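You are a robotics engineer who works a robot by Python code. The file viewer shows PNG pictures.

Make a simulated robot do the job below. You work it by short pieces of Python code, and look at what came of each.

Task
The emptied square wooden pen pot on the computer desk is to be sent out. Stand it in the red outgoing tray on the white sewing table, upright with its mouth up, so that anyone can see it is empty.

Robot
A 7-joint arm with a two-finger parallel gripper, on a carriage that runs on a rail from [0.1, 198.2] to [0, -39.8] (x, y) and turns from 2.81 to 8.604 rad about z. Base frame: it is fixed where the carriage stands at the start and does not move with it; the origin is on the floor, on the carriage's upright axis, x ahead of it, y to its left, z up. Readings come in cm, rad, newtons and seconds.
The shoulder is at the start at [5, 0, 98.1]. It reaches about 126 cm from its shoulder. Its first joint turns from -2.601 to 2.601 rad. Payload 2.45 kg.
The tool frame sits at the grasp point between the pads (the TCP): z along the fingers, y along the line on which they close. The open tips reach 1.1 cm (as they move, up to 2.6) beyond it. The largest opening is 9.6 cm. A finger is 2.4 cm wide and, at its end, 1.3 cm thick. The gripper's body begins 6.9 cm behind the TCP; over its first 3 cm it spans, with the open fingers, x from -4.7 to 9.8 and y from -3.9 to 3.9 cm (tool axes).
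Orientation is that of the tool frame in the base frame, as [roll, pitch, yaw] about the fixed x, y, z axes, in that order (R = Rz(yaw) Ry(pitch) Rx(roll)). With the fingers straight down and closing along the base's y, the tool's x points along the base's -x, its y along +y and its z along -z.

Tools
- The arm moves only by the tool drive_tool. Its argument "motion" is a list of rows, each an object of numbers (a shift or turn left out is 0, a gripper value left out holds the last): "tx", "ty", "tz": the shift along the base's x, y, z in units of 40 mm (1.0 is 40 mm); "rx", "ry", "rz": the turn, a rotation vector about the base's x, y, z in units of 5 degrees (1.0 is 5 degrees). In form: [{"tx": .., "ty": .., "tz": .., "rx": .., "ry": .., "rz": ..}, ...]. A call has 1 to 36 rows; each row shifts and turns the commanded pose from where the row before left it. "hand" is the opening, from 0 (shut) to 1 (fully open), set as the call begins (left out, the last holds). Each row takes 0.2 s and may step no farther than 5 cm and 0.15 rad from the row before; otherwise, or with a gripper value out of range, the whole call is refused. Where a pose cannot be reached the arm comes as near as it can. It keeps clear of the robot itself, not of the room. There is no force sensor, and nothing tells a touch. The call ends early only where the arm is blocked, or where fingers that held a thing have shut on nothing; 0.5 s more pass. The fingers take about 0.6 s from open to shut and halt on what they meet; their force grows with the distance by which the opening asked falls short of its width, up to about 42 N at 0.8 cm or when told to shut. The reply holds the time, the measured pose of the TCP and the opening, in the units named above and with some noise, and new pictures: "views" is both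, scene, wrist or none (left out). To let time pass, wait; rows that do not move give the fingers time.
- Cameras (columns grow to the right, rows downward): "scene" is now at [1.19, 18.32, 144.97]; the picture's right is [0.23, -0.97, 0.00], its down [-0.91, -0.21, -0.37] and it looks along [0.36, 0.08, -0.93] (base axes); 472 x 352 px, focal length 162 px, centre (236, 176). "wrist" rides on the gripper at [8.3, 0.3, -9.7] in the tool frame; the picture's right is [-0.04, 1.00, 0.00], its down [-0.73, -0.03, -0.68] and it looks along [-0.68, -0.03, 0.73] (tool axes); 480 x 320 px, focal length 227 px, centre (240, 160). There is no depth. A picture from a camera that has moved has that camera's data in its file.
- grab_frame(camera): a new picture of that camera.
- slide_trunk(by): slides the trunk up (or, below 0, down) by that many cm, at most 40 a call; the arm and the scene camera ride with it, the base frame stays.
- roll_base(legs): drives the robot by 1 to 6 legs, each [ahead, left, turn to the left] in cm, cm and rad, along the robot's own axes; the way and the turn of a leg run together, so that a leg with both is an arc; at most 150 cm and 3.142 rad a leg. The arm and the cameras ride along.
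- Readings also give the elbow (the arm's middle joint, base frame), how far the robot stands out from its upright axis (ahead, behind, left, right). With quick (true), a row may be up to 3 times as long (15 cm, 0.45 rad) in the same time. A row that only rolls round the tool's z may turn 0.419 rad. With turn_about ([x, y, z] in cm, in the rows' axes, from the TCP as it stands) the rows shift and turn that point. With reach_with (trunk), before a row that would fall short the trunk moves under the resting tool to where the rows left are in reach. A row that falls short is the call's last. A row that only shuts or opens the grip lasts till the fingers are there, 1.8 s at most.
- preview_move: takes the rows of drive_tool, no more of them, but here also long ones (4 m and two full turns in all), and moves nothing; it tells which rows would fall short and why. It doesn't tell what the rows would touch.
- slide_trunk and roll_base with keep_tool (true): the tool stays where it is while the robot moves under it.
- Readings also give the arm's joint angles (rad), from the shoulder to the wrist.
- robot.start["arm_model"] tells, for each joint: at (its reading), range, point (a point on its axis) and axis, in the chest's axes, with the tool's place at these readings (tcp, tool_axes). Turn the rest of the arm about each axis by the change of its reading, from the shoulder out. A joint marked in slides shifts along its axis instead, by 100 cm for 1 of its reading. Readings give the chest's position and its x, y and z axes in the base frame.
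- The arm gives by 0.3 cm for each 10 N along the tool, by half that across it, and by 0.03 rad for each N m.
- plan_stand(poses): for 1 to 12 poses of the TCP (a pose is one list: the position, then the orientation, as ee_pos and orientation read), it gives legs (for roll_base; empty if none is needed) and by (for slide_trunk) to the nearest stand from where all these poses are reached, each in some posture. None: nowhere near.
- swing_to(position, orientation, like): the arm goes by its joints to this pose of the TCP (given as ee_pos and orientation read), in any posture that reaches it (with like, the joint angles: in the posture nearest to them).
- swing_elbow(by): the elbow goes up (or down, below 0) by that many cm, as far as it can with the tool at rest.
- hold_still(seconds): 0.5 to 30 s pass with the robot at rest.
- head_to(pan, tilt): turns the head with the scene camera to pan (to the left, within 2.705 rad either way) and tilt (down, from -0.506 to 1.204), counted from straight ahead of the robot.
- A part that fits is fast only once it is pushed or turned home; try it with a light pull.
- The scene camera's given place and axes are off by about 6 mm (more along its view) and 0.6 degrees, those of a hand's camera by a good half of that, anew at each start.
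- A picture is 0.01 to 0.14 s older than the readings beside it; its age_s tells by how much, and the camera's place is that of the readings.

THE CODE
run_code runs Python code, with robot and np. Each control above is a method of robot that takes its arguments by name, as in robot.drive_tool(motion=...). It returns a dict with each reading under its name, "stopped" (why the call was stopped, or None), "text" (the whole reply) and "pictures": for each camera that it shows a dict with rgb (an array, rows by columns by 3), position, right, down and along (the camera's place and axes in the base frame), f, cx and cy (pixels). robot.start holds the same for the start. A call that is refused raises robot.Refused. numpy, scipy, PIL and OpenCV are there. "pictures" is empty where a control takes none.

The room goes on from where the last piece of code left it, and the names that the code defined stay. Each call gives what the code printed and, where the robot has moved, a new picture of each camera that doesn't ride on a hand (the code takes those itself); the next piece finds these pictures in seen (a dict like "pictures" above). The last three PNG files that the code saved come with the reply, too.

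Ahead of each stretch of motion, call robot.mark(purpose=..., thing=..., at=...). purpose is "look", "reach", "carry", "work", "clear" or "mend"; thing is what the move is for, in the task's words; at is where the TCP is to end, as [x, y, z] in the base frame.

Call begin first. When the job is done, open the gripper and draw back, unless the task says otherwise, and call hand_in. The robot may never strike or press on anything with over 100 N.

Request:
begin()

```text
The code runs in /workdir/runs/start0.
t: 0.0
ee_pos: [50.26, 24.2, 98.18]
orientation: [3.14, -0.001, 3.141]
gripper_width: 9.61
joint angles: [-0.492, 1.97, 0.061, 0.037, 0.0, -1.97, 0.492]
elbow: [42.31, 19.75, 115.9]
trunk travel left (down, up): [-48.6, 22.4]
robot x, y, heading: [0.01, 0.27, -0.0]
stands out: [55.3, 26.7, 219.2, 60.8]
chest position: [-0.06, -0.02, 98.12]
chest axes: [[1.0, 0.0, 0.0], [0.0, 1.0, 0.0], [0.0, 0.0, 1.0]]
head pan, tilt: [0.229, 1.196]
at 0 s; pictures: scene
```

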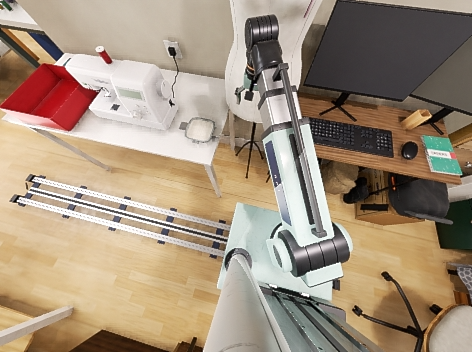

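```python
from PIL import Image
import json
s=robot.start
print(s.keys())
print(s['text'])
print(s['arm_model'])
p=s['pictures']['scene']
print({k:v for k,v in p.items() if k!='rgb'})
def save(p,name,box=None,k=3):
    im=Image.fromarray(np.asarray(p['rgb']).astype(np.uint8))
    if box: im=im.crop(box)
    im=im.resize((int(im.width*k),int(im.height*k)),Image.LANCZOS)
    im.save(name)
save(p,'a.png')
save(p,'b.png',(360,70,472,190),8)
w=robot.grab_frame(camera='wrist')
print(w['text'])
save(w['pictures']['wrist'],'c.png',k=2)
```

```text
dict_keys(['stopped', 'text', 't', 'ee_pos', 'orientation', 'gripper_width', 'joint angles', 'elbow', 'trunk travel left (down, up)', 'robot x, y, heading', 'stands out', 'chest position', 'chest axes', 'head pan, tilt', 'pictures', 'arm_model'])
t: 0.0
ee_pos: [50.26, 24.2, 98.18]
orientation: [3.14, -0.001, 3.141]
gripper_width: 9.61
joint angles: [-0.492, 1.97, 0.061, 0.037, 0.0, -1.97, 0.492]
elbow: [42.31, 19.75, 115.9]
trunk travel left (down, up): [-48.6, 22.4]
robot x, y, heading: [0.01, 0.27, -0.0]
stands out: [55.3, 26.7, 219.2, 60.8]
chest position: [-0.06, -0.02, 98.12]
chest axes: [[1.0, 0.0, 0.0], [0.0, 1.0, 0.0], [0.0, 0.0, 1.0]]
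head pan, tilt: [0.229, 1.196]
{'at': [-0.49201, 1.97013, 0.06109, 0.03613, 0.0, -1.96995, 0.49183], 'range': [[-2.56563, 2.56563], [0.66323, 2.40855], [0.0, 0.29671], [0.0, 0.29671], [-2.86234, 2.86234], [-2.00713, 2.00713], [-3.00197, 3.00197]], 'point': [[5.0, 0.0, -13.0], [5.0, 0.0, 0.0], [37.57, 17.45, 15.59], [42.13, 19.9, 17.77], [42.13, 19.9, 17.77], [50.25, 24.25, 21.66], [50.25, 24.25, 15.16]], 'axis': [[0.0, 0.0, -1.0], [0.4723, -0.8814, 0.0], [0.8121, 0.4352, 0.3887], [0.8121, 0.4352, 0.3887], [0.8121, 0.4352, 0.3887], [0.4723, -0.8814, 0.0], [0.0001, 0.0, -1.0]], 'slides': [False, False, True, True, False, False, False], 'tcp': [50.25, 24.25, 0.0], 'tool_axes': [[-1.0, 0.0, -0.0001], [0.0, 1.0, 0.0], [0.0001, 0.0, -1.0]]}
{'position': array([  1.19,  18.32, 144.97]), 'right': array([ 0.2259, -0.9741,  0.    ]), 'down': array([-0.9065, -0.2102, -0.3661]), 'along': array([ 0.3566,  0.0827, -0.9306]), 'f': 162.2, 'cx': 236.0, 'cy': 176.0, 'age_s': 0.03}
taken
at 0 s; pictures: a.png, b.png, c.png
```

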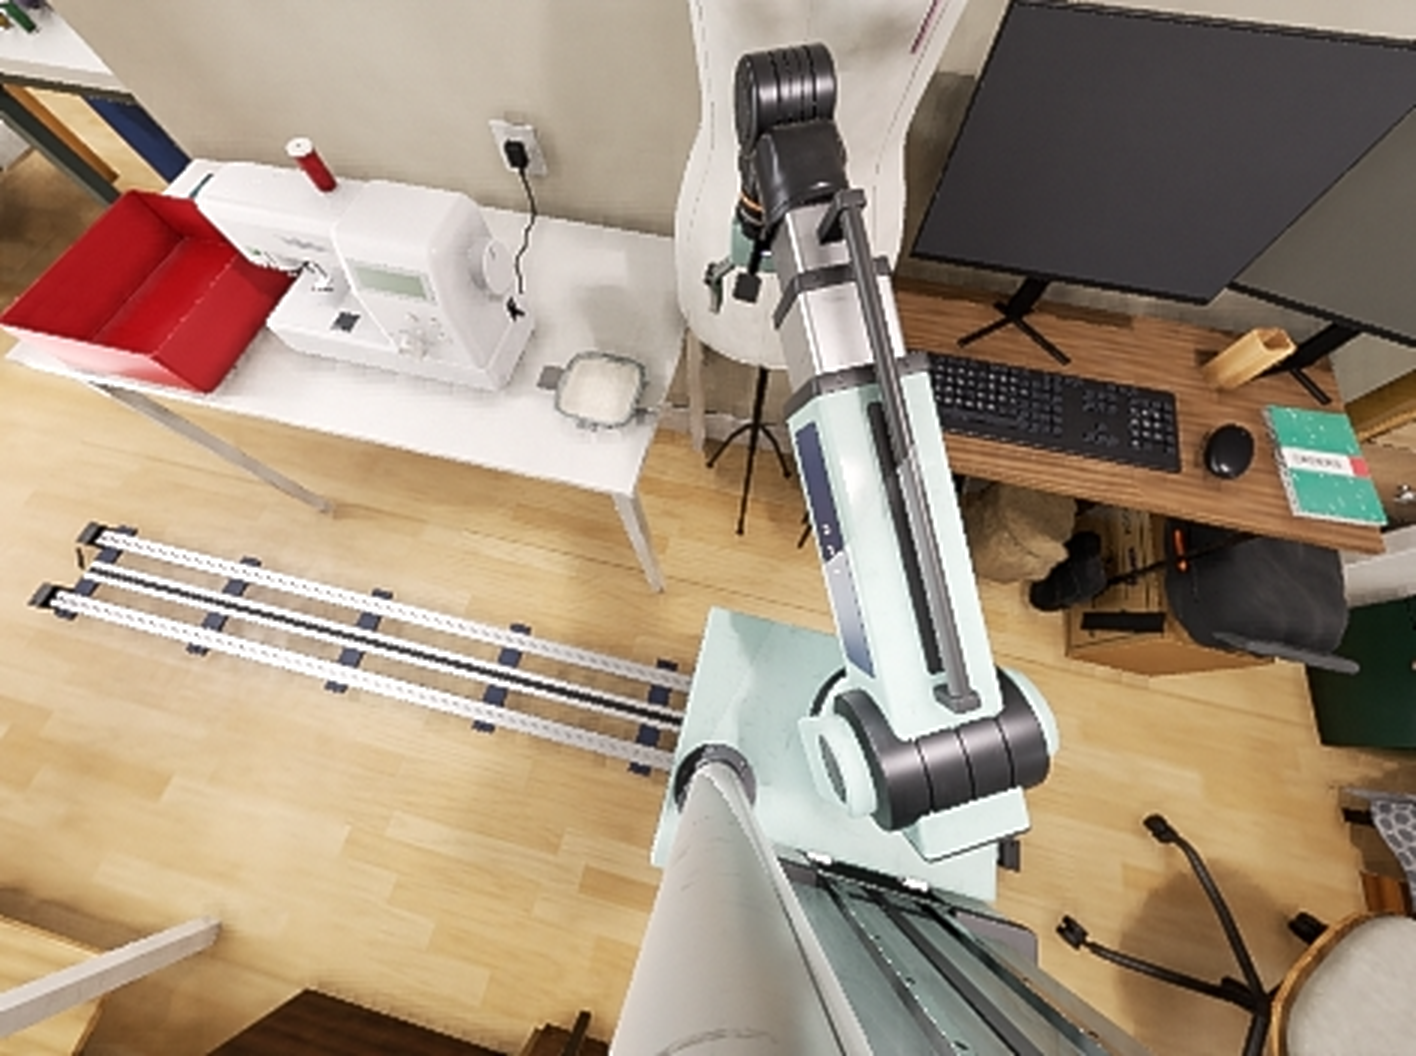

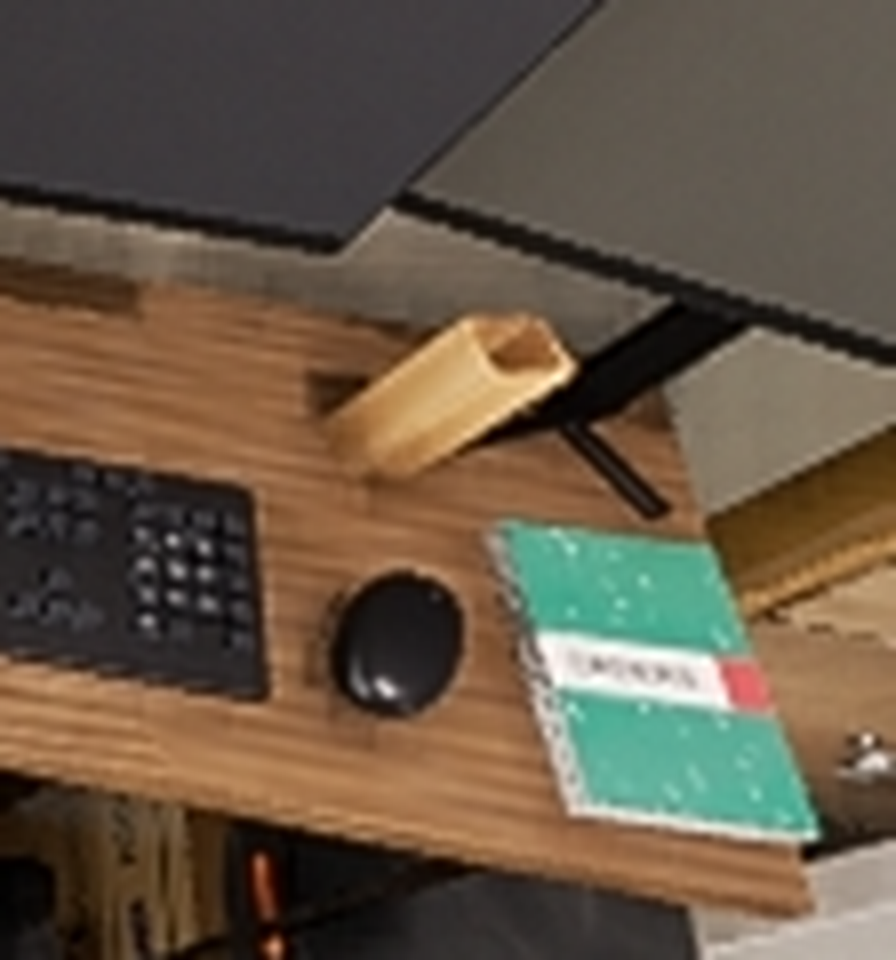

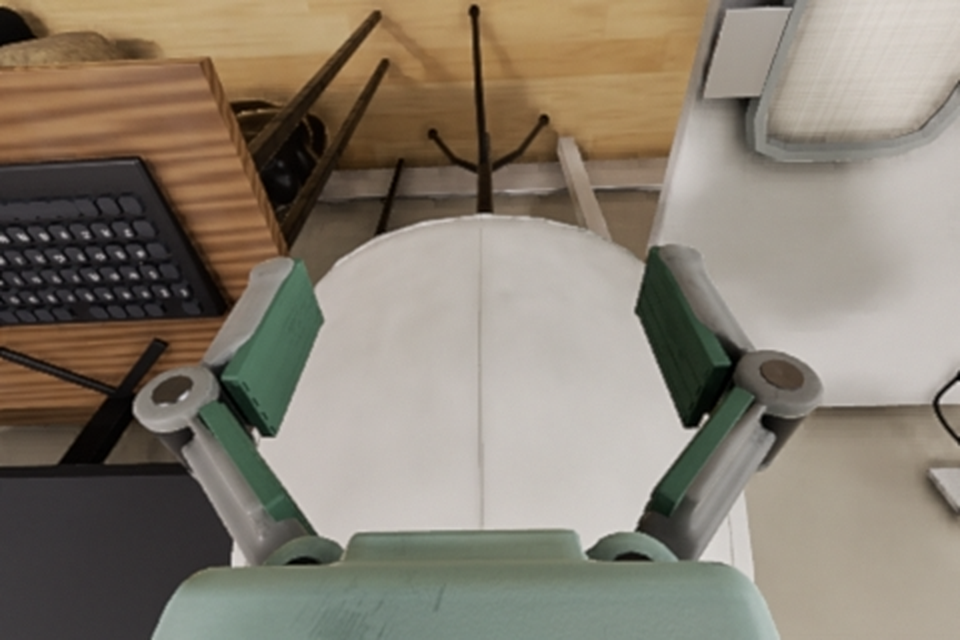

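```python
np.set_printoptions(precision=2,suppress=True)
def ray(p,u,v):
    d=np.array(p['along'])+np.array(p['right'])*(u-p['cx'])/p['f']+np.array(p['down'])*(v-p['cy'])/p['f']
    return np.array(p['position'],float),d/np.linalg.norm(d)
def onz(p,u,v,z):
    o,d=ray(p,u,v); return o+d*(z-o[2])/d[2]
def proj(p,X):
    X=np.array(X,float)-np.array(p['position'])
    z=X@np.array(p['along'])
    return np.stack([p['cx']+p['f']*(X@np.array(p['right']))/z,p['cy']+p['f']*(X@np.array(p['down']))/z],-1)
def tri(obs):
    A=np.zeros((3,3));b=np.zeros(3)
    for p,u,v in obs:
        o,d=ray(p,u,v);M=np.eye(3)-np.outer(d,d);A+=M;b+=M@o
    X=np.linalg.solve(A,b)
    return X,[proj(p,X)-[u,v] for p,u,v in obs]
S0=p;W0=w['pictures']['wrist']
print({k:v for k,v in W0.items() if k!='rgb'})
print('monitor foot',tri([(S0,960/3,343/3),(W0,160/2,343/2)]))
print('hoop tab',tri([(S0,545/3,366/3),(W0,704/2,97/2)]))
for z in (70,75):
    print(z)
    for n,(u,v) in dict(pot=(405,126),deskFR=(461,184),deskBR=(443,118),sewFR=(211,165),sewFL=(2,119),trayFR=(69,131),mouse=(410,150)).items():
        print(n,onz(S0,u,v,z))
print(onz(S0,220,197,0),onz(S0,110,171,0))
```

```text
{'position': array([ 42.04,  24.67, 107.78]), 'right': array([ 0.04,  1.  , -0.  ]), 'down': array([ 0.73, -0.03,  0.68]), 'along': array([ 0.68, -0.03, -0.73]), 'f': 226.6, 'cx': 240.0, 'cy': 160.0, 'age_s': 0.026}
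monitor foot (array([ 77.75, -13.63,  71.16]), [array([ 0.12, -0.3 ]), array([ 0.06, -0.71])])
hoop tab (array([48.69, 46.65, 80.27]), [array([19.93,  2.32]), array([ 96.94, -24.24])])
70
pot [ 81.08 -61.21  70.  ]
deskFR [ 50.6  -82.75  70.  ]
deskBR [ 92.04 -83.42  70.  ]
sewFR [32.91 38.77 70.  ]
sewFL [ 33.84 164.33  70.  ]
trayFR [ 35.15 121.77  70.  ]
mouse [ 65.18 -61.52  70.  ]
75
pot [ 75.75 -55.9   75.  ]
deskFR [ 47.31 -76.01  75.  ]
deskBR [ 85.98 -76.64  75.  ]
sewFR [30.8  37.41 75.  ]
sewFL [ 31.66 154.59  75.  ]
trayFR [ 32.88 114.87  75.  ]
mouse [ 60.91 -56.2   75.  ]
[33.35 40.79  0.  ] [ 34.16 151.71   0.  ]
at 0 s; pictures: none, as the robot has not moved
```

```python
robot.mark(purpose="look",thing="square wooden pen pot",at=[50.3,24.2,98.2])
r=robot.head_to(pan=-0.6,tilt=0.62)
print(r['text'])
S1=r['pictures']['scene']
print({k:v for k,v in S1.items() if k!='rgb'})
def avg(cam,n=6):
    ps=[robot.grab_frame(camera=cam)['pictures'][cam] for _ in range(n)]
    q=dict(ps[-1]); q['rgb']=np.mean([np.asarray(x['rgb'],float) for x in ps],0)
    for k in ('position','right','down','along'): q[k]=np.mean([x[k] for x in ps],0)
    return q
S1=avg('scene')
save(S1,'a.png')
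c=proj(S1,[80,-60,77]).astype(int);print(c)
save(S1,'b.png',(c[0]-40,c[1]-40,c[0]+40,c[1]+40),12)
```

```text
t: 1.6
ee_pos: [50.26, 24.2, 98.18]
orientation: [3.14, -0.001, 3.141]
gripper_width: 9.61
joint angles: [-0.492, 1.97, 0.061, 0.037, 0.0, -1.97, 0.492]
elbow: [42.31, 19.75, 115.9]
trunk travel left (down, up): [-48.6, 22.4]
robot x, y, heading: [0.01, 0.27, -0.0]
stands out: [55.3, 26.7, 219.2, 60.8]
chest position: [-0.06, -0.02, 98.12]
chest axes: [[1.0, 0.0, 0.0], [0.0, 1.0, 0.0], [0.0, 0.0, 1.0]]
head pan, tilt: [-0.6, 0.62]
{'position': array([  3.14,  11.77, 149.44]), 'right': array([-0.57, -0.82,  0.  ]), 'down': array([-0.48,  0.33, -0.81]), 'along': array([ 0.67, -0.46, -0.58]), 'f': 162.2, 'cx': 236.0, 'cy': 176.0, 'age_s': 0.039}
[256 174]
at 2 s; pictures: scene, a.png, b.png
```

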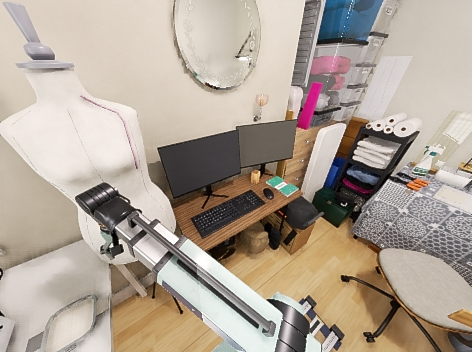

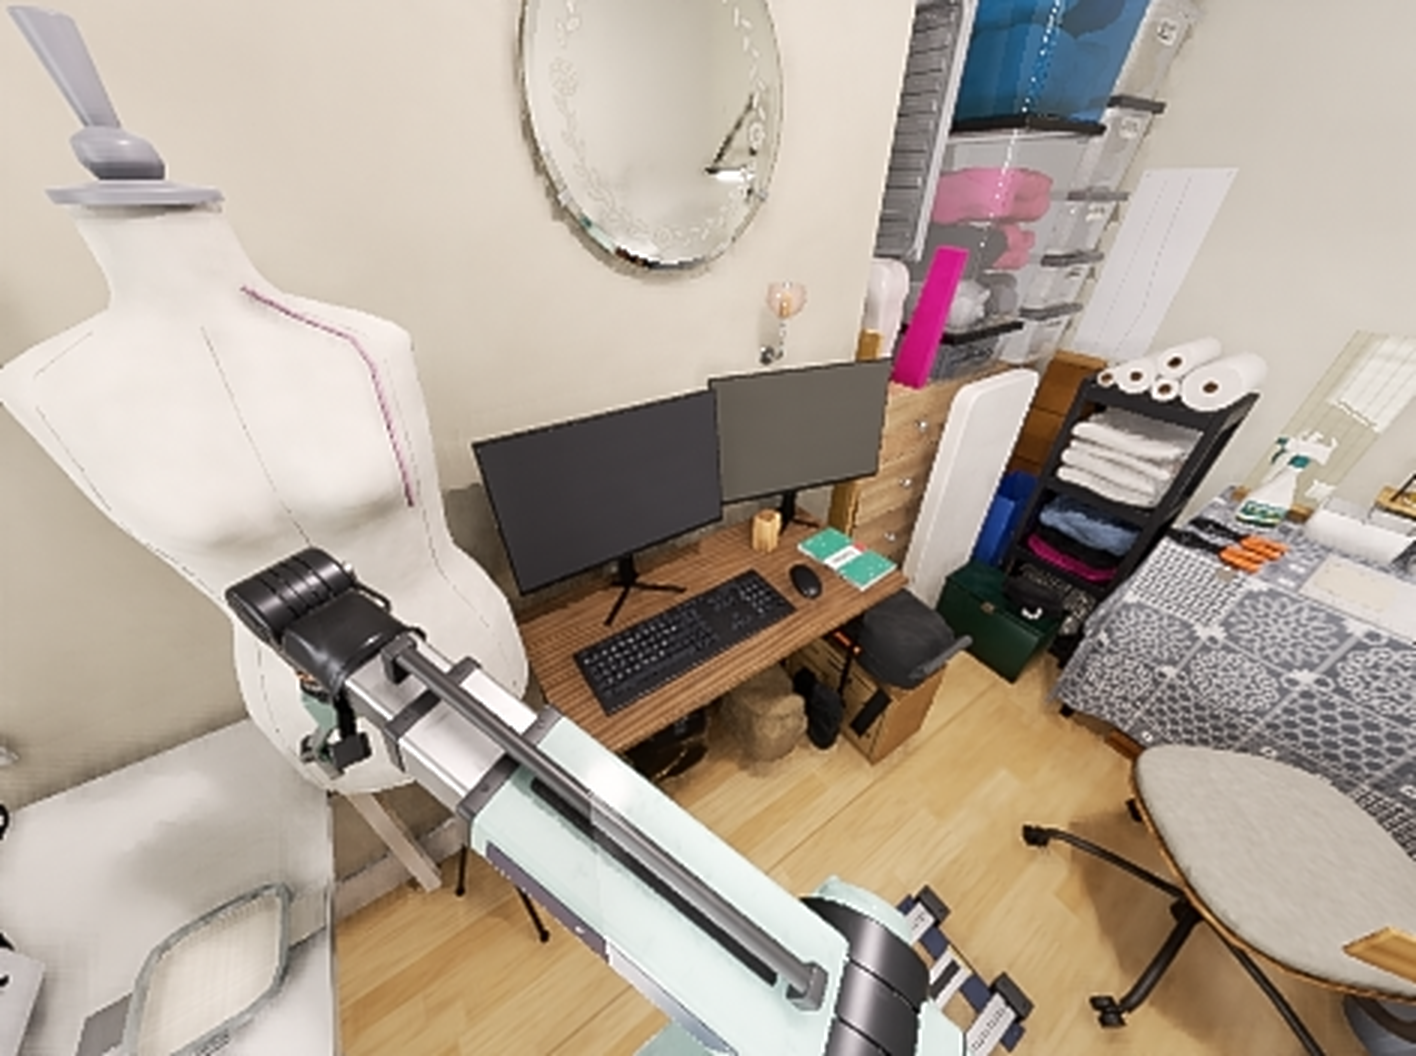

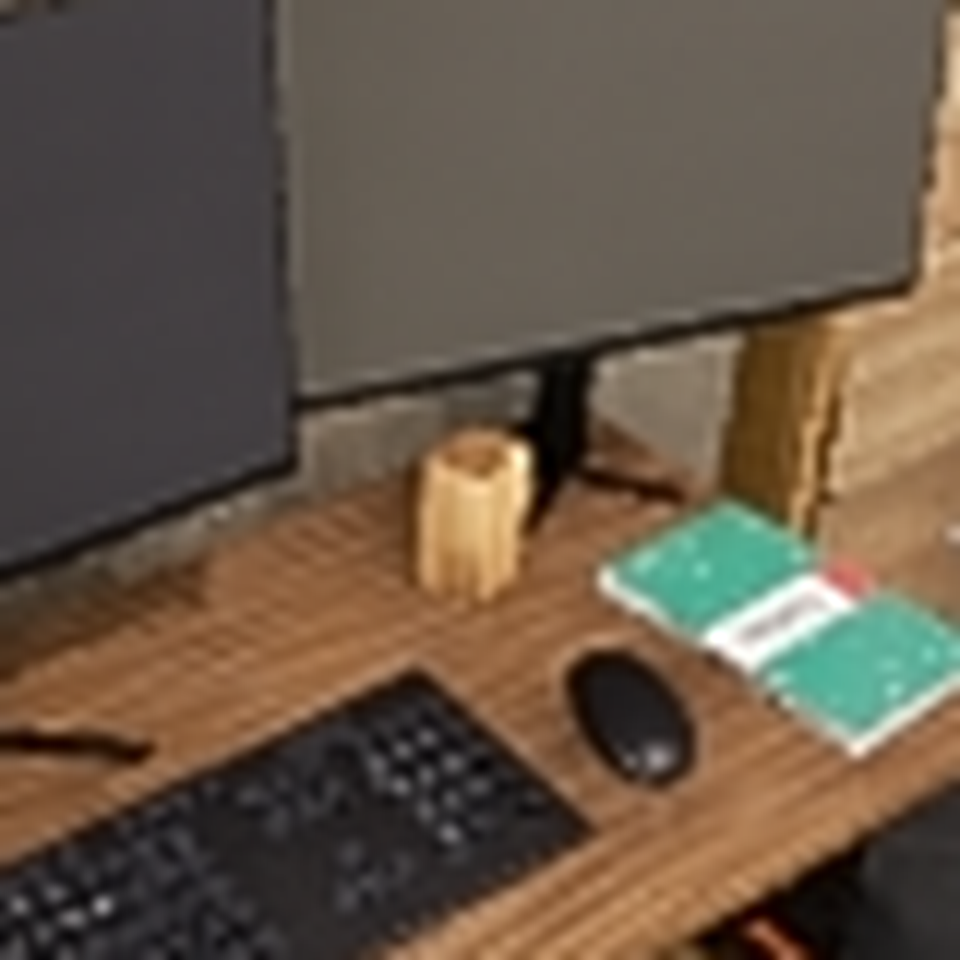

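```python
def c0(x,y): return (S0,360+x/8,70+y/8)
def c1(x,y): return (S1,216+x/12,134+y/12)
print('mon1 BR',tri([c0(340,252),c1(298,468)]))
print('pot mouth',tri([c0(520,345),c1(478,452)]))
print('kbd BR',tri([c0(255,487),c1(420,668)]))
print('kbd FR',tri([c0(270,698),c1(597,828)]))
print('book',tri([c0(572,815),c1(857,752)]))
print('mon1 BL',tri([(S0,911/3,257/3),(S1,521/3,596/3)]))
print('mon1 TL',tri([(S0,1012/3,1/3),(S1,472/3,442/3)]))
print('foot',tri([(S0,960/3,343/3),(S1,607/3,624/3),(W0,160/2,343/2)]))
print('kbd FL',tri([(S1,607/3,715/3),(W0,140/2,157/2)]))
print('kbd BL',tri([(S1,573/3,657/3),(W0,228/2,314/2)]))
print('form bottom front',tri([(S0,765/3,367/3),(W0,485/2,213/2)]))
for z in (71,72,73):
    print(z,onz(*c0(385,475),z),onz(*c1(470,603),z))
for z in (80,82,84,86):
    print(z,'mouth',onz(*c0(520,345),z),onz(*c1(478,452),z),'mon2 bottom',onz(*c1(300,410),z),onz(*c1(915,290),z),'mon1',onz(*c1(298,468),z),onz(S1,521/3,596/3,z))
```

```text
mon1 BR (array([ 67.  , -35.47,  95.  ]), [array([0.01, 0.09]), array([-0.05, -0.03])])
pot mouth (array([ 65.8 , -46.29,  92.48]), [array([-0.  ,  0.05]), array([-0.02, -0.01])])
kbd BR (array([ 58.11, -36.52,  87.8 ]), [array([0.02, 0.11]), array([-0.07, -0.04])])
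kbd FR (array([ 46.63, -37.82,  85.64]), [array([0.02, 0.11]), array([-0.08, -0.04])])
book (array([ 43.23, -51.6 ,  85.65]), [array([-0.08, -0.15]), array([0.1 , 0.05])])
mon1 BL (array([68.44,  3.91, 94.03]), [array([-0.12, -0.44]), array([0.33, 0.22])])
mon1 TL (array([ 77.83,   3.03, 117.53]), [array([-0.1 , -1.02]), array([0.5, 0.4])])
foot (array([ 75.99, -12.21,  72.49]), [array([-1.41, -0.04]), array([ 0.46, -1.21]), array([-0.94, -2.19])])
kbd FL (array([55.37, -2.36, 72.88]), [array([-0.05, -0.76]), array([ 0.62, -2.36])])
kbd BL (array([71.29, -2.17, 73.06]), [array([-0.44, -1.09]), array([-0.1, -3.4])])
form bottom front (array([63.07, 23.04, 71.16]), [array([-2.3 ,  0.16]), array([-6.79,  1.97])])
71 [ 77.99 -61.5   71.  ] [ 76.26 -56.44  71.  ]
72 [ 76.95 -60.42  72.  ] [ 75.33 -55.57  72.  ]
73 [ 75.91 -59.34  73.  ] [ 74.4 -54.7  73. ]
80 mouth [ 81.2  -61.66  80.  ] [ 79.51 -59.02  80.  ] mon2 bottom [ 89.94 -52.55  80.  ] [ 77.73 -98.81  80.  ] mon1 [ 84.54 -48.49  80.  ] [85.28  2.02 80.  ]
82 mouth [ 78.73 -59.2   82.  ] [ 77.31 -56.98  82.  ] mon2 bottom [ 87.44 -50.7   82.  ] [ 75.58 -95.62  82.  ] mon1 [ 82.2  -46.76  82.  ] [82.92  2.3  82.  ]
84 mouth [ 76.27 -56.73  84.  ] [ 75.11 -54.94  84.  ] mon2 bottom [ 84.94 -48.85  84.  ] [ 73.43 -92.44  84.  ] mon1 [ 79.85 -45.02  84.  ] [80.55  2.58 84.  ]
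86 mouth [ 73.81 -54.27  86.  ] [ 72.91 -52.9   86.  ] mon2 bottom [ 82.44 -47.    86.  ] [ 71.28 -89.25  86.  ] mon1 [ 77.51 -43.28  86.  ] [78.18  2.86 86.  ]
at 2 s; pictures: none, as the robot has not moved
```

```python
def ony(p,u,v,y):
    o,d=ray(p,u,v); return o+d*(y-o[1])/d[1]
def onx(p,u,v,x):
    o,d=ray(p,u,v); return o+d*(x-o[0])/d[0]
print(ony(S1,295/3,545/3,23),ony(S1,250/3,440/3,23),ony(S1,203/3,330/3,23))
for x in (56,60,64,68): print(x,onx(S1,215/3,520/3,x),onx(S1,330/3,490/3,x),onx(S1,110/3,150/3,x+10))
print(onz(S1,1030/3,835/3,0),onz(S1,1105/3,1015/3,0),onz(S1,1135/3,780/3,48),onz(S1,1240/3,950/3,48),onz(S1,1345/3,945/3,70))
```

```text
[ 53.9   23.   122.18] [ 59.65  23.   130.45] [ 65.48  23.   138.73]
56 [ 56.    27.38 125.48] [ 56.    18.89 125.62] [ 66.    22.54 151.3 ]
60 [ 60.    28.56 123.67] [ 60.    19.43 123.82] [ 70.    23.22 151.42]
64 [ 64.    29.74 121.86] [ 64.    19.96 122.02] [ 74.    23.91 151.54]
68 [ 68.    30.92 120.04] [ 68.    20.5  120.21] [ 78.    24.6  151.65]
[  2.43 -97.3    0.  ] [-25.72 -74.36   0.  ] [ -4.26 -90.83  48.  ] [-25.43 -73.13  48.  ] [-26.66 -66.42  70.  ]
at 2 s; pictures: none, as the robot has not moved
```

```python
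for xy in [(470,315),(535,313),(578,368),(505,385)]: print(onz(*c0(*xy),81))
robot.mark(purpose="reach",thing="square wooden pen pot",at=[50.3,-0.8,98.2])
r=robot.roll_base(legs=[[0,-25,0]])
print(r['text'])
S2=avg('scene'); W2=avg('wrist',2)
print({k:v for k,v in S2.items() if k!='rgb'})
save(S2,'a.png')
c=proj(S2,[80,-60,77]).astype(int);print(c)
save(S2,'b.png',(c[0]-40,c[1]-40,c[0]+40,c[1]+40),12)
save(W2,'c.png',k=2)
```

```text
[ 81.82 -57.81  81.  ]
[ 82.93 -61.84  81.  ]
[ 78.84 -63.59  81.  ]
[ 76.41 -58.93  81.  ]
t: 3.5
ee_pos: [50.43, -0.69, 98.23]
orientation: [3.14, -0.001, 3.14]
gripper_width: 9.61
joint angles: [-0.492, 1.97, 0.061, 0.037, 0.0, -1.97, 0.492]
elbow: [41.83, -5.24, 115.74]
trunk travel left (down, up): [-48.6, 22.4]
robot x, y, heading: [0.02, -24.73, -0.002]
stands out: [55.3, 26.7, 244.1, 35.9]
chest position: [-0.07, -24.91, 98.19]
chest axes: [[1.0, -0.0014, 0.0], [0.0014, 1.0, 0.0], [0.0, 0.0, 1.0]]
head pan, tilt: [-0.602, 0.62]
{'position': array([  3.14, -13.14, 149.44]), 'right': array([-0.57, -0.82,  0.  ]), 'down': array([-0.48,  0.33, -0.81]), 'along': array([ 0.67, -0.46, -0.58]), 'f': 162.2, 'cx': 236.0, 'cy': 176.0, 'age_s': 0.033}
[229 185]
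at 4 s; pictures: scene, a.png, b.png, c.png
```

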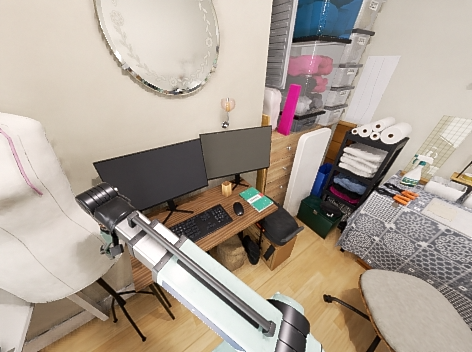

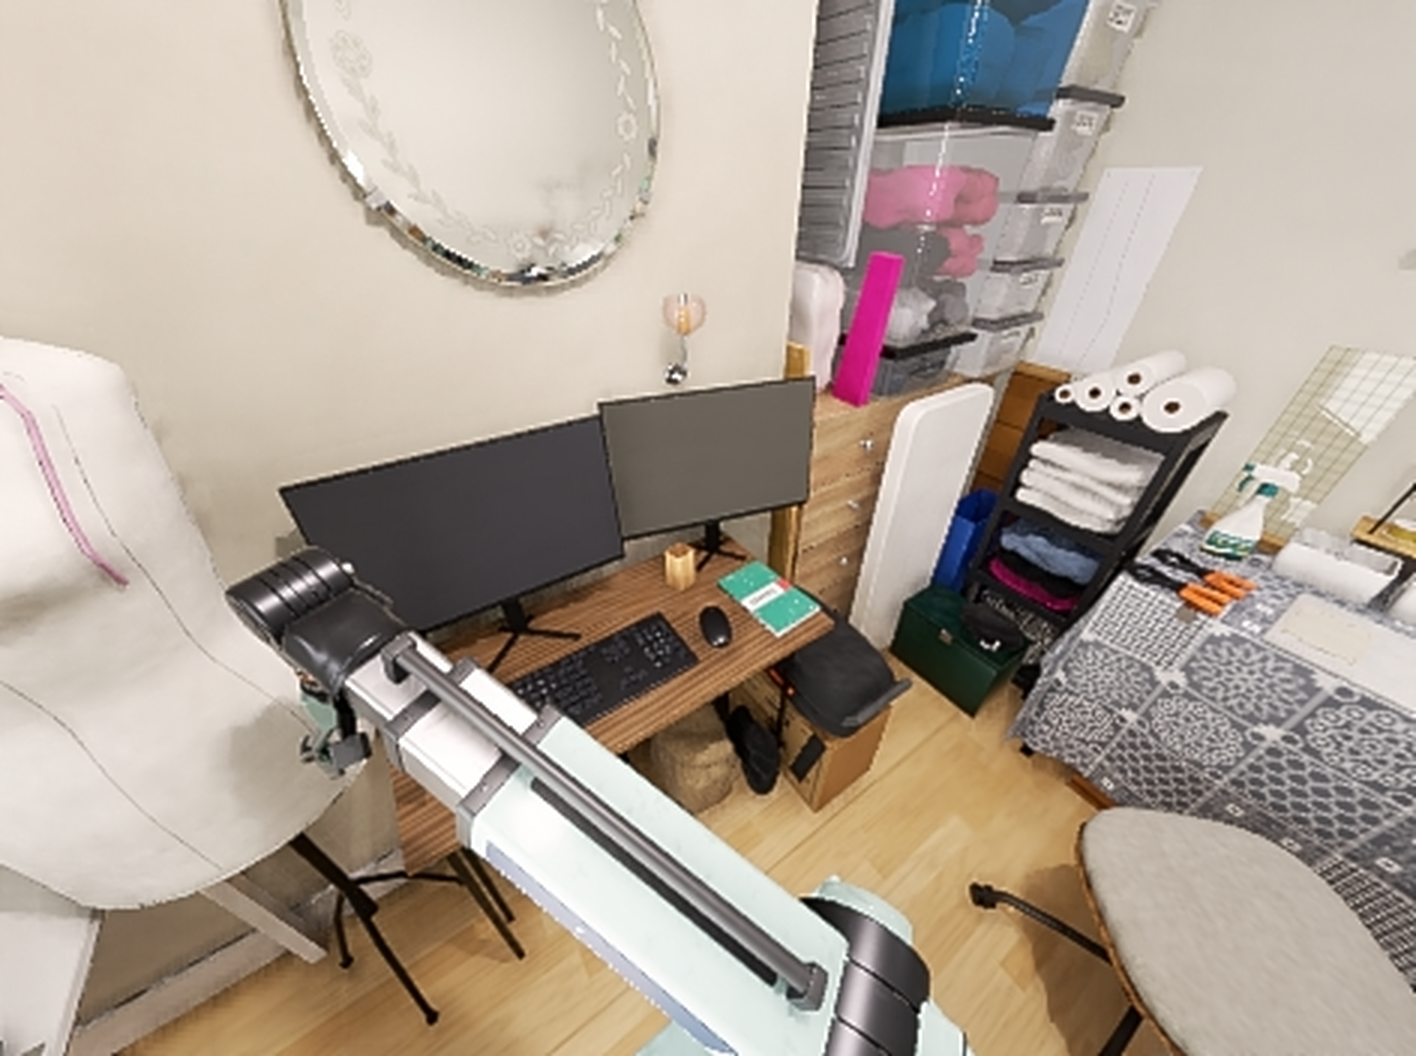

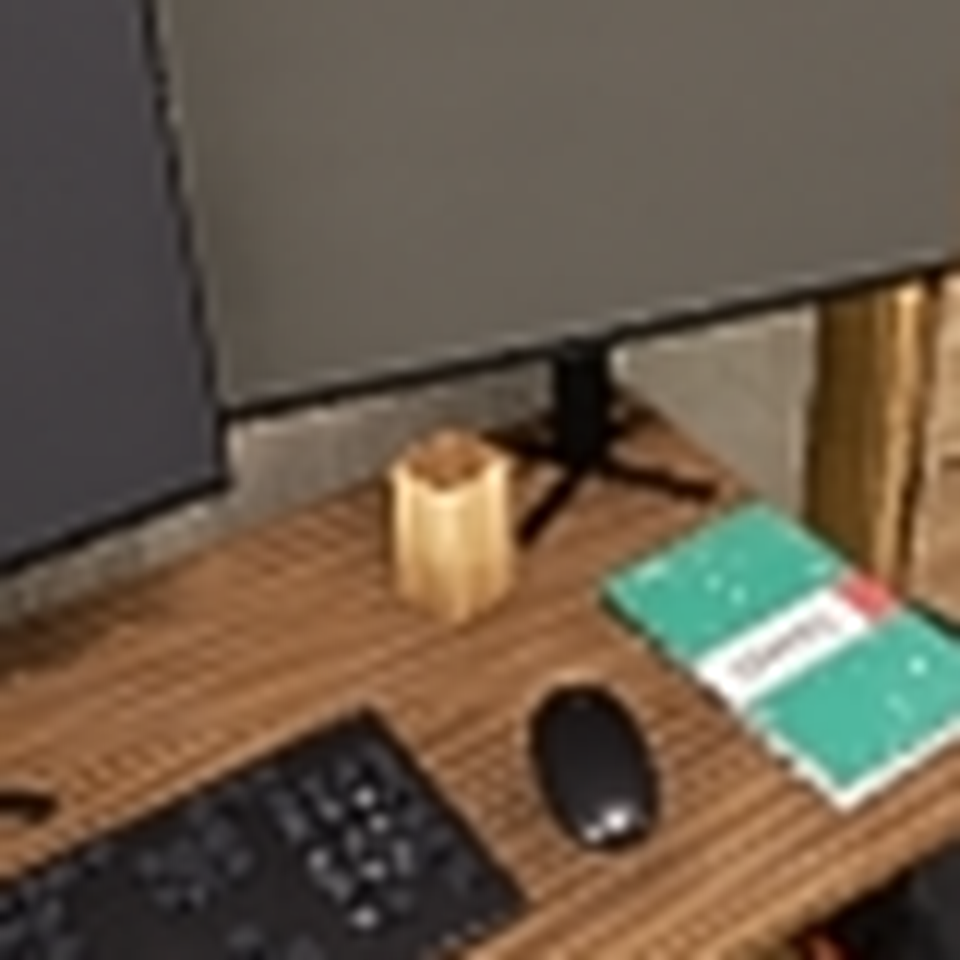

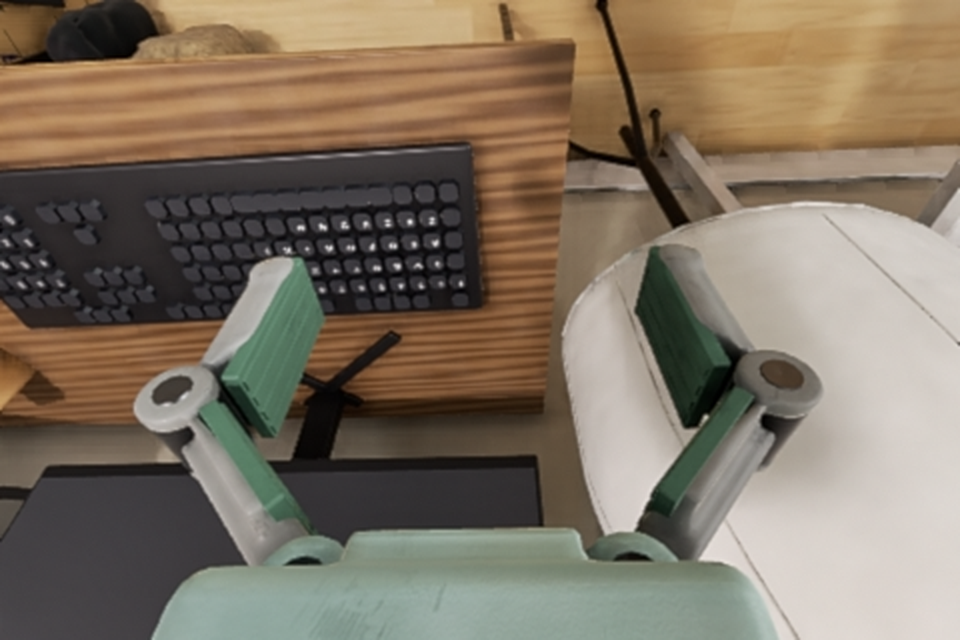

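```python
def c2(x,y): return (S2,189+x/12,145+y/12)
def T(n,o):
    X,e=tri(o);print(n,X,np.round(np.array(e).ravel(),1));return X
T('mon1 BR',[c2(230,488),c1(298,468)])
T('mon1 BR+w',[c2(230,488),c1(298,468),(W2,46/2,466/2)])
T('mouth',[c2(450,462),c1(478,452)])
T('pot base near',[c2(455,622),c1(470,605)])
T('kbd BR',[c2(368,706),c1(420,668)])
T('kbd BR+w',[c2(368,706),c1(420,668),(W2,28/2,327/2)])
T('book',[c2(845,810),c1(857,752)])
T('mon2 TL',[(S2,598/3,402/3),(S1,709/3,380/3)])
T('mon2 TR',[(S2,815/3,377/3),(S1,892/3,358/3)])
T('mon2 BR',[(S2,808/3,501/3),(S1,877/3,475/3)])
T('mon1 TR',[(S2,600/3,415/3),(S1,714/3,390/3)])
T('mon1 TL',[(S2,279/3,490/3),(S1,472/3,442/3)])
T('desk FL',[(W2,574/2,41/2),(W0,209/2,59/2)])
T('foot',[(W2,394/2,335/2),(W0,160/2,343/2)])
T('kbd FL',[(W2,470/2,142/2),(W0,140/2,157/2)])
T('form bottom seam',[(W2,826/2,216/2),(W0,482/2,226/2)])
T('form pink end',[(S2,125/3,583/3),(S1,411/3,505/3)])
for z in (80,81,82):
    print(z,[onz(*c2(*xy),z)[:2] for xy in [(388,465),(450,428),(515,460),(445,497)]])
print(onz(*c2(228,418),85),onz(*c2(580,345),85))
save(S0,'a.png',(0,40,130,150),8)
```

```text
mon1 BR [ 77.87 -43.53  85.76] [ 0.   0.1 -0.  -0.1]
mon1 BR+w [ 79.88 -44.27  84.62] [-0.2 -0.6 -0.9 -0.4 -2.6 -4.3]
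mouth [ 75.91 -55.65  83.34] [ 0.   0.1 -0.  -0.1]
pot base near [ 74.56 -54.77  72.87] [ 0.1  0.2 -0.1 -0.2]
kbd BR [ 68.93 -46.01  75.8 ] [ 0.1  0.2 -0.1 -0.2]
kbd BR+w [ 70.97 -47.09  74.2 ] [ 0.1 -0.6 -0.8 -0.5 -1.3 -4.4]
book [ 50.6  -63.09  74.07] [ 0.  0. -0. -0.]
mon2 TL [ 87.02 -45.95 115.49] [ 0.1  0.5 -0.1 -0.5]
mon2 TR [ 75.07 -90.31 115.37] [ 0.   0.1 -0.  -0.1]
mon2 BR [ 72.33 -90.69  85.22] [ 0.1  0.4 -0.1 -0.3]
mon1 TR [ 82.92 -44.39 114.77] [ 0.1  0.4 -0.1 -0.3]
mon1 TL [ 82.74   2.61 115.51] [-0.2 -0.4  0.1  0.3]
desk FL [49.15  5.91 73.05] [-0.   0.3 -0.1 -0.3]
foot [ 74.77 -10.36  74.38] [ 0.   0.2 -0.  -0.1]
kbd FL [55.03 -1.35 74.55] [ 0.   0.4 -0.1 -0.3]
form bottom seam [59.55 24.11 78.85] [ 0.1 -0.7  0.   0.7]
form pink end [ 64.17  13.38 117.67] [ 0.1  0.2 -0.1 -0.2]
80 [array([ 81.47, -54.74]), array([ 82.44, -59.54]), array([ 77.71, -61.02]), array([ 77.13, -55.92])]
81 [array([ 80.34, -54.14]), array([ 81.3 , -58.88]), array([ 76.64, -60.33]), array([ 76.06, -55.3 ])]
82 [array([ 79.21, -53.55]), array([ 80.16, -58.21]), array([ 75.56, -59.64]), array([ 75.  , -54.68])]
[ 84.45 -46.59  85.  ] [ 79.24 -66.64  85.  ]
at 4 s; pictures: a.png
```

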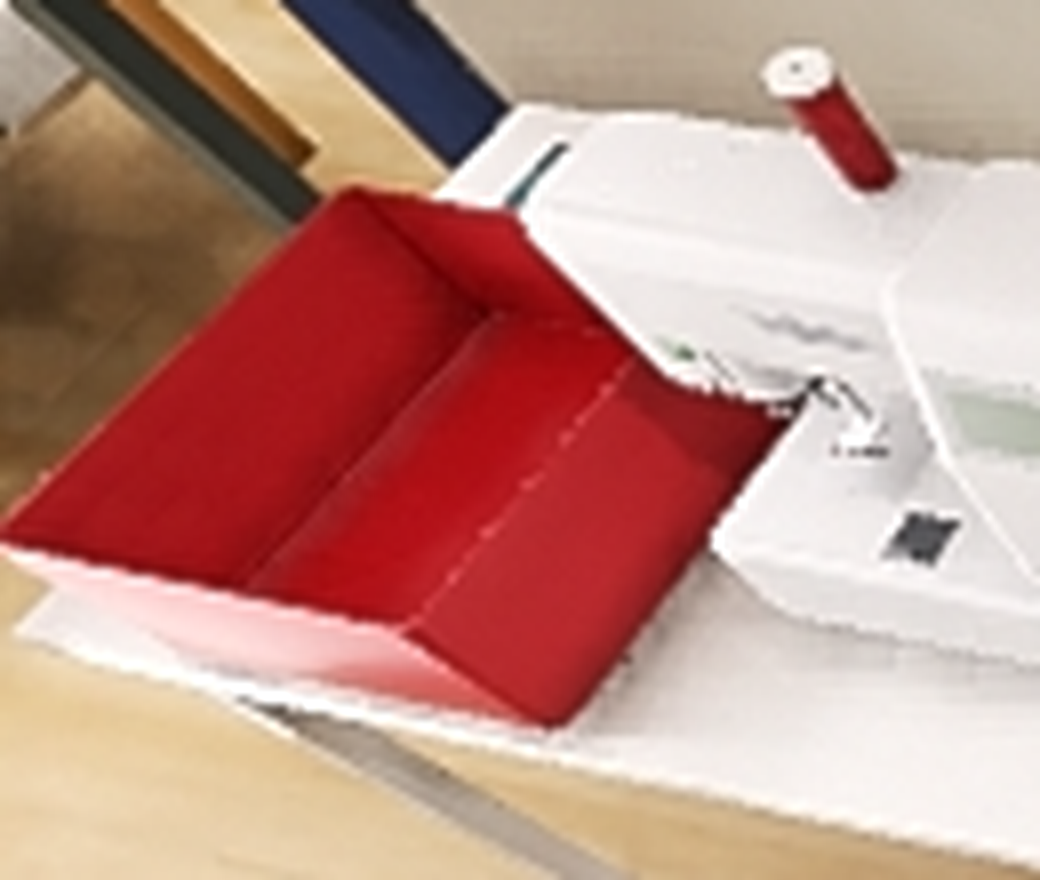

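```python
from scipy.spatial.transform import Rotation as Rot
def Rtool(az,t):
    az,t=np.radians([az,t])
    z=np.array([np.sin(t)*np.cos(az),np.sin(t)*np.sin(az),-np.cos(t)]);y=np.array([-np.sin(az),np.cos(az),0])
    return Rot.from_matrix(np.stack([np.cross(y,z),y,z],1))
def rows(cur,goal,R1=None,ctrl=(),n=None,step=3.0):
    P0=np.array(cur['ee_pos'],float);R0=Rot.from_euler('xyz',cur['orientation'])
    pts=np.array([P0,*ctrl,goal],float)
    from math import comb
    u=np.linspace(0,1,400);m=len(pts)-1
    C=sum(comb(m,i)*(u**i*(1-u)**(m-i))[:,None]*pts[i] for i in range(m+1))
    L=np.r_[0,np.cumsum(np.linalg.norm(np.diff(C,axis=0),axis=1))]
    rv=(R1*R0.inv()).as_rotvec() if R1 is not None else np.zeros(3)
    if n is None: n=int(min(36,max(3,np.ceil(1.3*L[-1]/step),np.ceil(1.3*np.linalg.norm(rv)/0.1))))
    v=np.sin(np.pi*(np.arange(n)+0.5)/n)**0.5; s=np.r_[0,np.cumsum(v)]/v.sum()
    Q=np.stack([np.interp(s*L[-1],L,C[:,k]) for k in range(3)],1)
    out=[]
    for i in range(n):
        d=(Q[i+1]-Q[i])/4;a=np.degrees(rv*(s[i+1]-s[i]))/5
        out.append(dict(tx=float(d[0]),ty=float(d[1]),tz=float(d[2]),rx=float(a[0]),ry=float(a[1]),rz=float(a[2])))
    return out
cur=r
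b=onz(S0,69.4,131,73);print('tray corner',b,ony(S0,50.25,119.1,b[1]))
for xy in [(0,545),(355,186),(402,633)]: print(onz(S0,xy[0]/8,40+xy[1]/8,84))
goal=[64,-58,92]
m=rows(cur,goal,Rtool(12,25),ctrl=[[52,-52,98]],step=4.2)
pv=robot.preview_move(motion=m);print(len(m),pv['text'])
```

```text
tray corner [ 33.84 117.42  73.  ] [ 33.59 117.42  82.47]
[ 33.13 142.86  84.  ]
[ 66.1  142.73  84.  ]
[ 32.79 114.99  84.  ]
19 every row is in reach
at 4 s; pictures: scene
```

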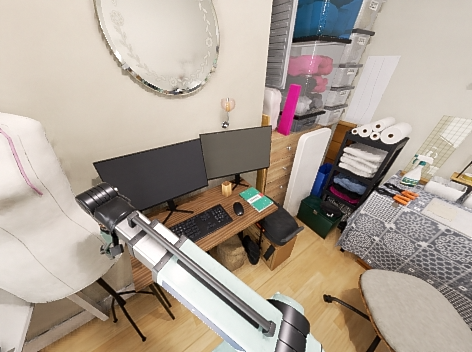

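```python
robot.mark(purpose="reach",thing="square wooden pen pot",at=goal)
cur=robot.drive_tool(motion=m,hand=1.0)
print(cur['text'])
W3=avg('wrist',3);print({k:v for k,v in W3.items() if k!='rgb'})
save(W3,'a.png',k=3)
c=proj(W3,[76.5,-56,78]).astype(int);print(c)
save(W3,'b.png',(c[0]-60,c[1]-60,c[0]+60,c[1]+60),8)
```

```text
t: 7.9
ee_pos: [63.76, -58.02, 91.93]
orientation: [-3.141, 0.435, -2.93]
gripper_width: 9.61
joint angles: [0.611, 1.789, 0.087, 0.077, 0.314, -1.487, -0.801]
elbow: [46.9, -54.21, 109.36]
joints allow a turn about the tool's z of: [3.665, -2.094]
trunk travel left (down, up): [-48.6, 22.4]
robot x, y, heading: [-0.27, -24.79, -0.001]
stands out: [66.6, 26.7, 244.2, 40.4]
chest position: [0.01, -24.97, 98.1]
chest axes: [[1.0, -0.0014, 0.0], [0.0014, 1.0, 0.0], [0.0, 0.0, 1.0]]
head pan, tilt: [-0.602, 0.62]
{'position': array([ 52.39, -60.12,  97.31]), 'right': array([-0.17,  0.98,  0.02]), 'down': array([0.38, 0.05, 0.93]), 'along': array([ 0.91,  0.17, -0.38]), 'f': 226.6, 'cx': 240.0, 'cy': 160.0, 'age_s': 0.032}
[236  94]
at 8 s; pictures: scene, a.png, b.png
```

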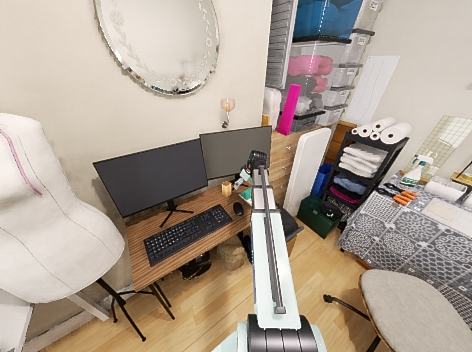

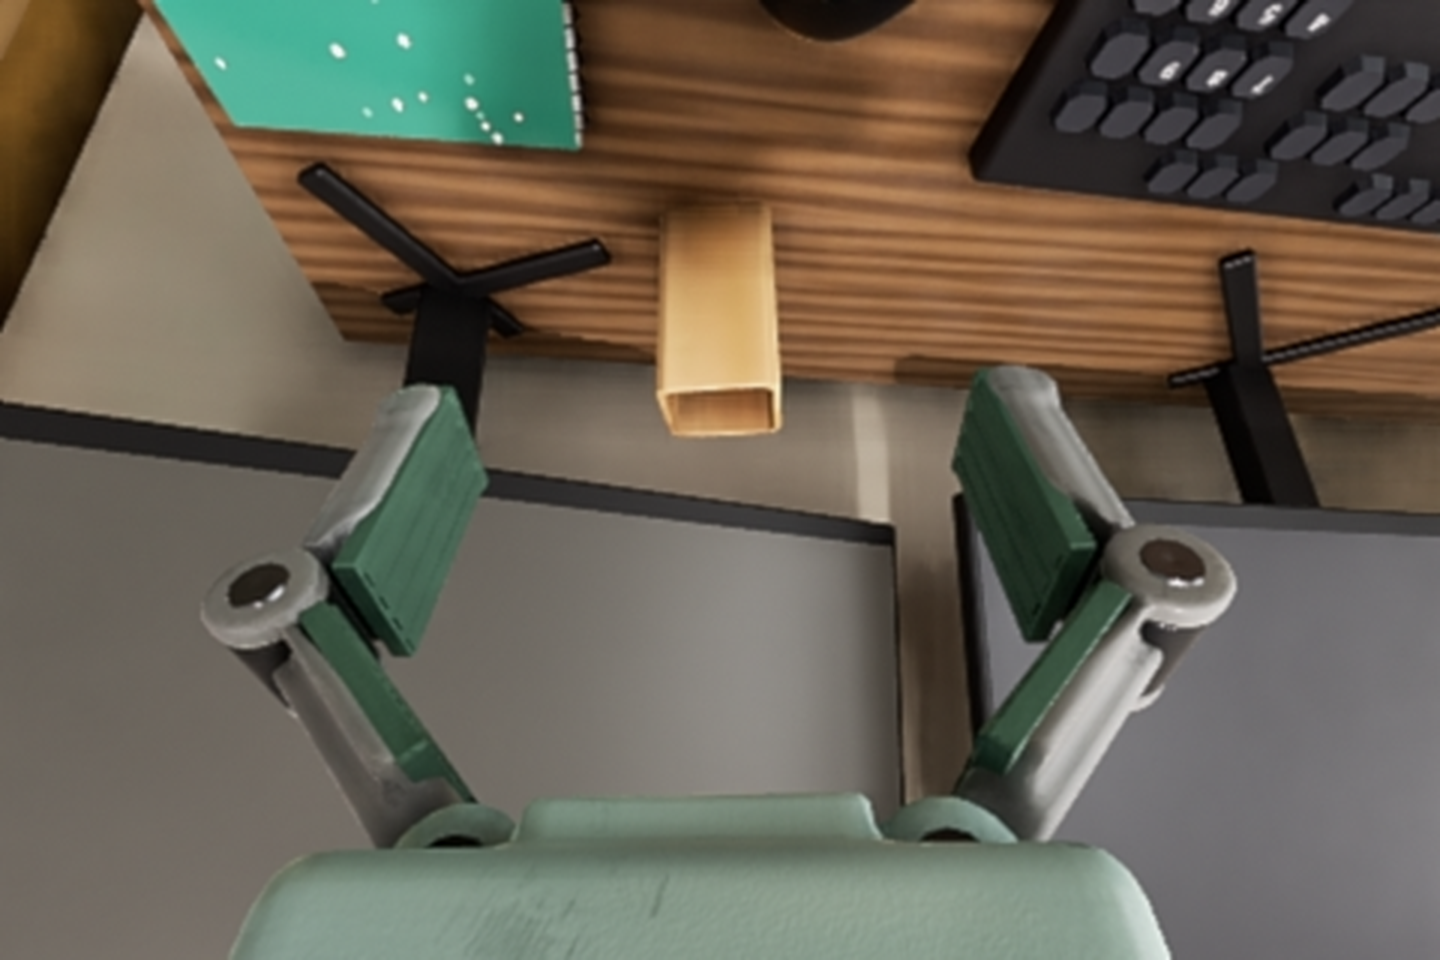

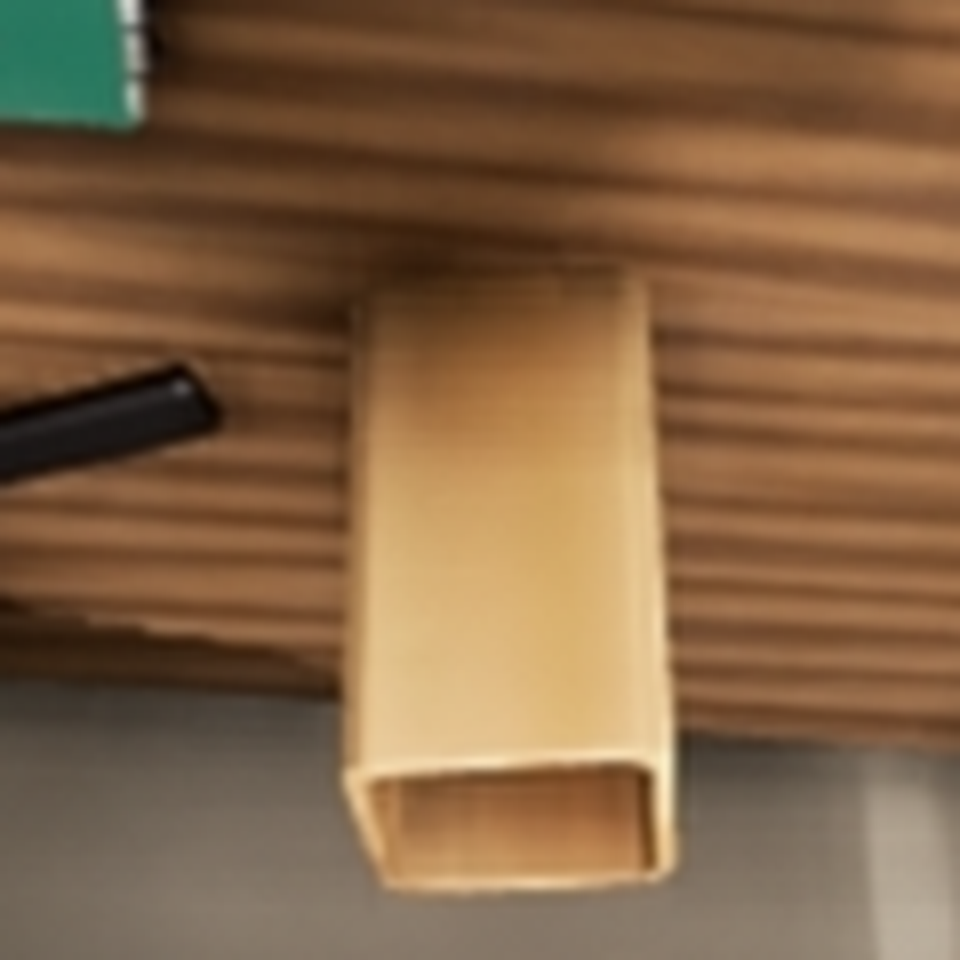

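```python
def c3(x,y): return (W3,176+x/8,34+y/8)
cs=[(342,768),(672,745),(680,880),(382,895)]
for z in (82,83,84):
    P=np.array([onz(*c3(*xy),z) for xy in cs]);print(z,P.mean(0),[ (round(np.linalg.norm(P[(i+1)%4]-P[i]),2),round(np.degrees(np.arctan2(*(P[(i+1)%4]-P[i])[[1,0]])),1)) for i in range(4)],P[:2].mean(0))
for z in (72,73,74): print(z,onz(*c3(500,272),z))
T('mouth',[c2(450,462),c1(478,452),c3(520,826)])
T('mouth',[c2(450,462),c3(520,826)])
T('kbd BR',[(W3,975/3,180/3),(W2,28/2,327/2)])
T('mon1 BR',[(W3,960/3,495/3),(W2,46/2,466/2)])
print('mon2 bottom',onz(W3,893/3,524/3,85),onz(W3,720/3,500/3,85),onz(W3,500/3,472/3,85))
```

```text
82 [ 80.72 -54.77  82.  ] [(np.float64(5.53), np.float64(106.2)), (np.float64(5.07), np.float64(16.4)), (np.float64(5.73), np.float64(-75.4)), (np.float64(4.91), np.float64(-166.0))] [ 78.32 -55.42  82.  ]
83 [ 78.87 -55.11  83.  ] [(np.float64(5.17), np.float64(106.2)), (np.float64(4.74), np.float64(16.4)), (np.float64(5.36), np.float64(-75.4)), (np.float64(4.59), np.float64(-166.0))] [ 76.62 -55.73  83.  ]
84 [ 77.02 -55.46  84.  ] [(np.float64(4.81), np.float64(106.2)), (np.float64(4.4), np.float64(16.4)), (np.float64(4.99), np.float64(-75.4)), (np.float64(4.27), np.float64(-166.0))] [ 74.93 -56.03  84.  ]
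72 [ 77.85 -55.46  72.  ]
73 [ 76.84 -55.64  73.  ]
74 [ 75.84 -55.83  74.  ]
mouth [ 75.67 -55.44  83.99] [-0.1 -0.4  0.  -0.6  2.  -5.3]
mouth [ 75.61 -55.5   84.26] [ 0.  -0.7  1.7 -3.5]
kbd BR [ 71.14 -45.89  75.56] [ 0.3 -1.1  0.1  0.7]
mon1 BR [ 80.19 -43.34  85.63] [ 0.3 -1.5 -0.5  1.3]
mon2 bottom [ 87.21 -43.69  85.  ] [ 84.65 -54.24  85.  ] [ 82.38 -64.89  85.  ]
at 8 s; pictures: none, as the robot has not moved
```

```python
goal=[73.8,-56.3,86.5]
robot.mark(purpose="reach",thing="square wooden pen pot",at=goal)
cur=robot.drive_tool(motion=rows(cur,goal,Rtool(15,25),ctrl=[[71,-56.9,90.5]],step=2.5))
print(cur['text'])
W4=avg('wrist',3);print({k:v for k,v in W4.items() if k!='rgb'})
save(W4,'a.png',k=3)
save(W4,'b.png',(160,30,320,190),6)
```

```text
t: 9.9
ee_pos: [73.85, -56.47, 86.48]
orientation: [-3.142, 0.441, -2.881]
gripper_width: 9.61
joint angles: [0.511, 1.684, 0.122, 0.11, 0.307, -1.368, -0.787]
elbow: [56.3, -54.12, 104.96]
joints allow a turn about the tool's z of: [3.665, -2.094]
trunk travel left (down, up): [-48.6, 22.4]
robot x, y, heading: [-0.27, -24.79, -0.001]
stands out: [77.0, 26.7, 244.2, 39.1]
chest position: [0.01, -24.97, 98.1]
chest axes: [[1.0, -0.0014, 0.0], [0.0014, 1.0, 0.0], [0.0, 0.0, 1.0]]
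head pan, tilt: [-0.602, 0.62]
{'position': array([ 62.53, -59.07,  91.66]), 'right': array([-0.22,  0.97,  0.02]), 'down': array([0.37, 0.07, 0.93]), 'along': array([ 0.9 ,  0.21, -0.37]), 'f': 226.6, 'cx': 240.0, 'cy': 160.0, 'age_s': 0.039}
at 10 s; pictures: scene, a.png, b.png
```

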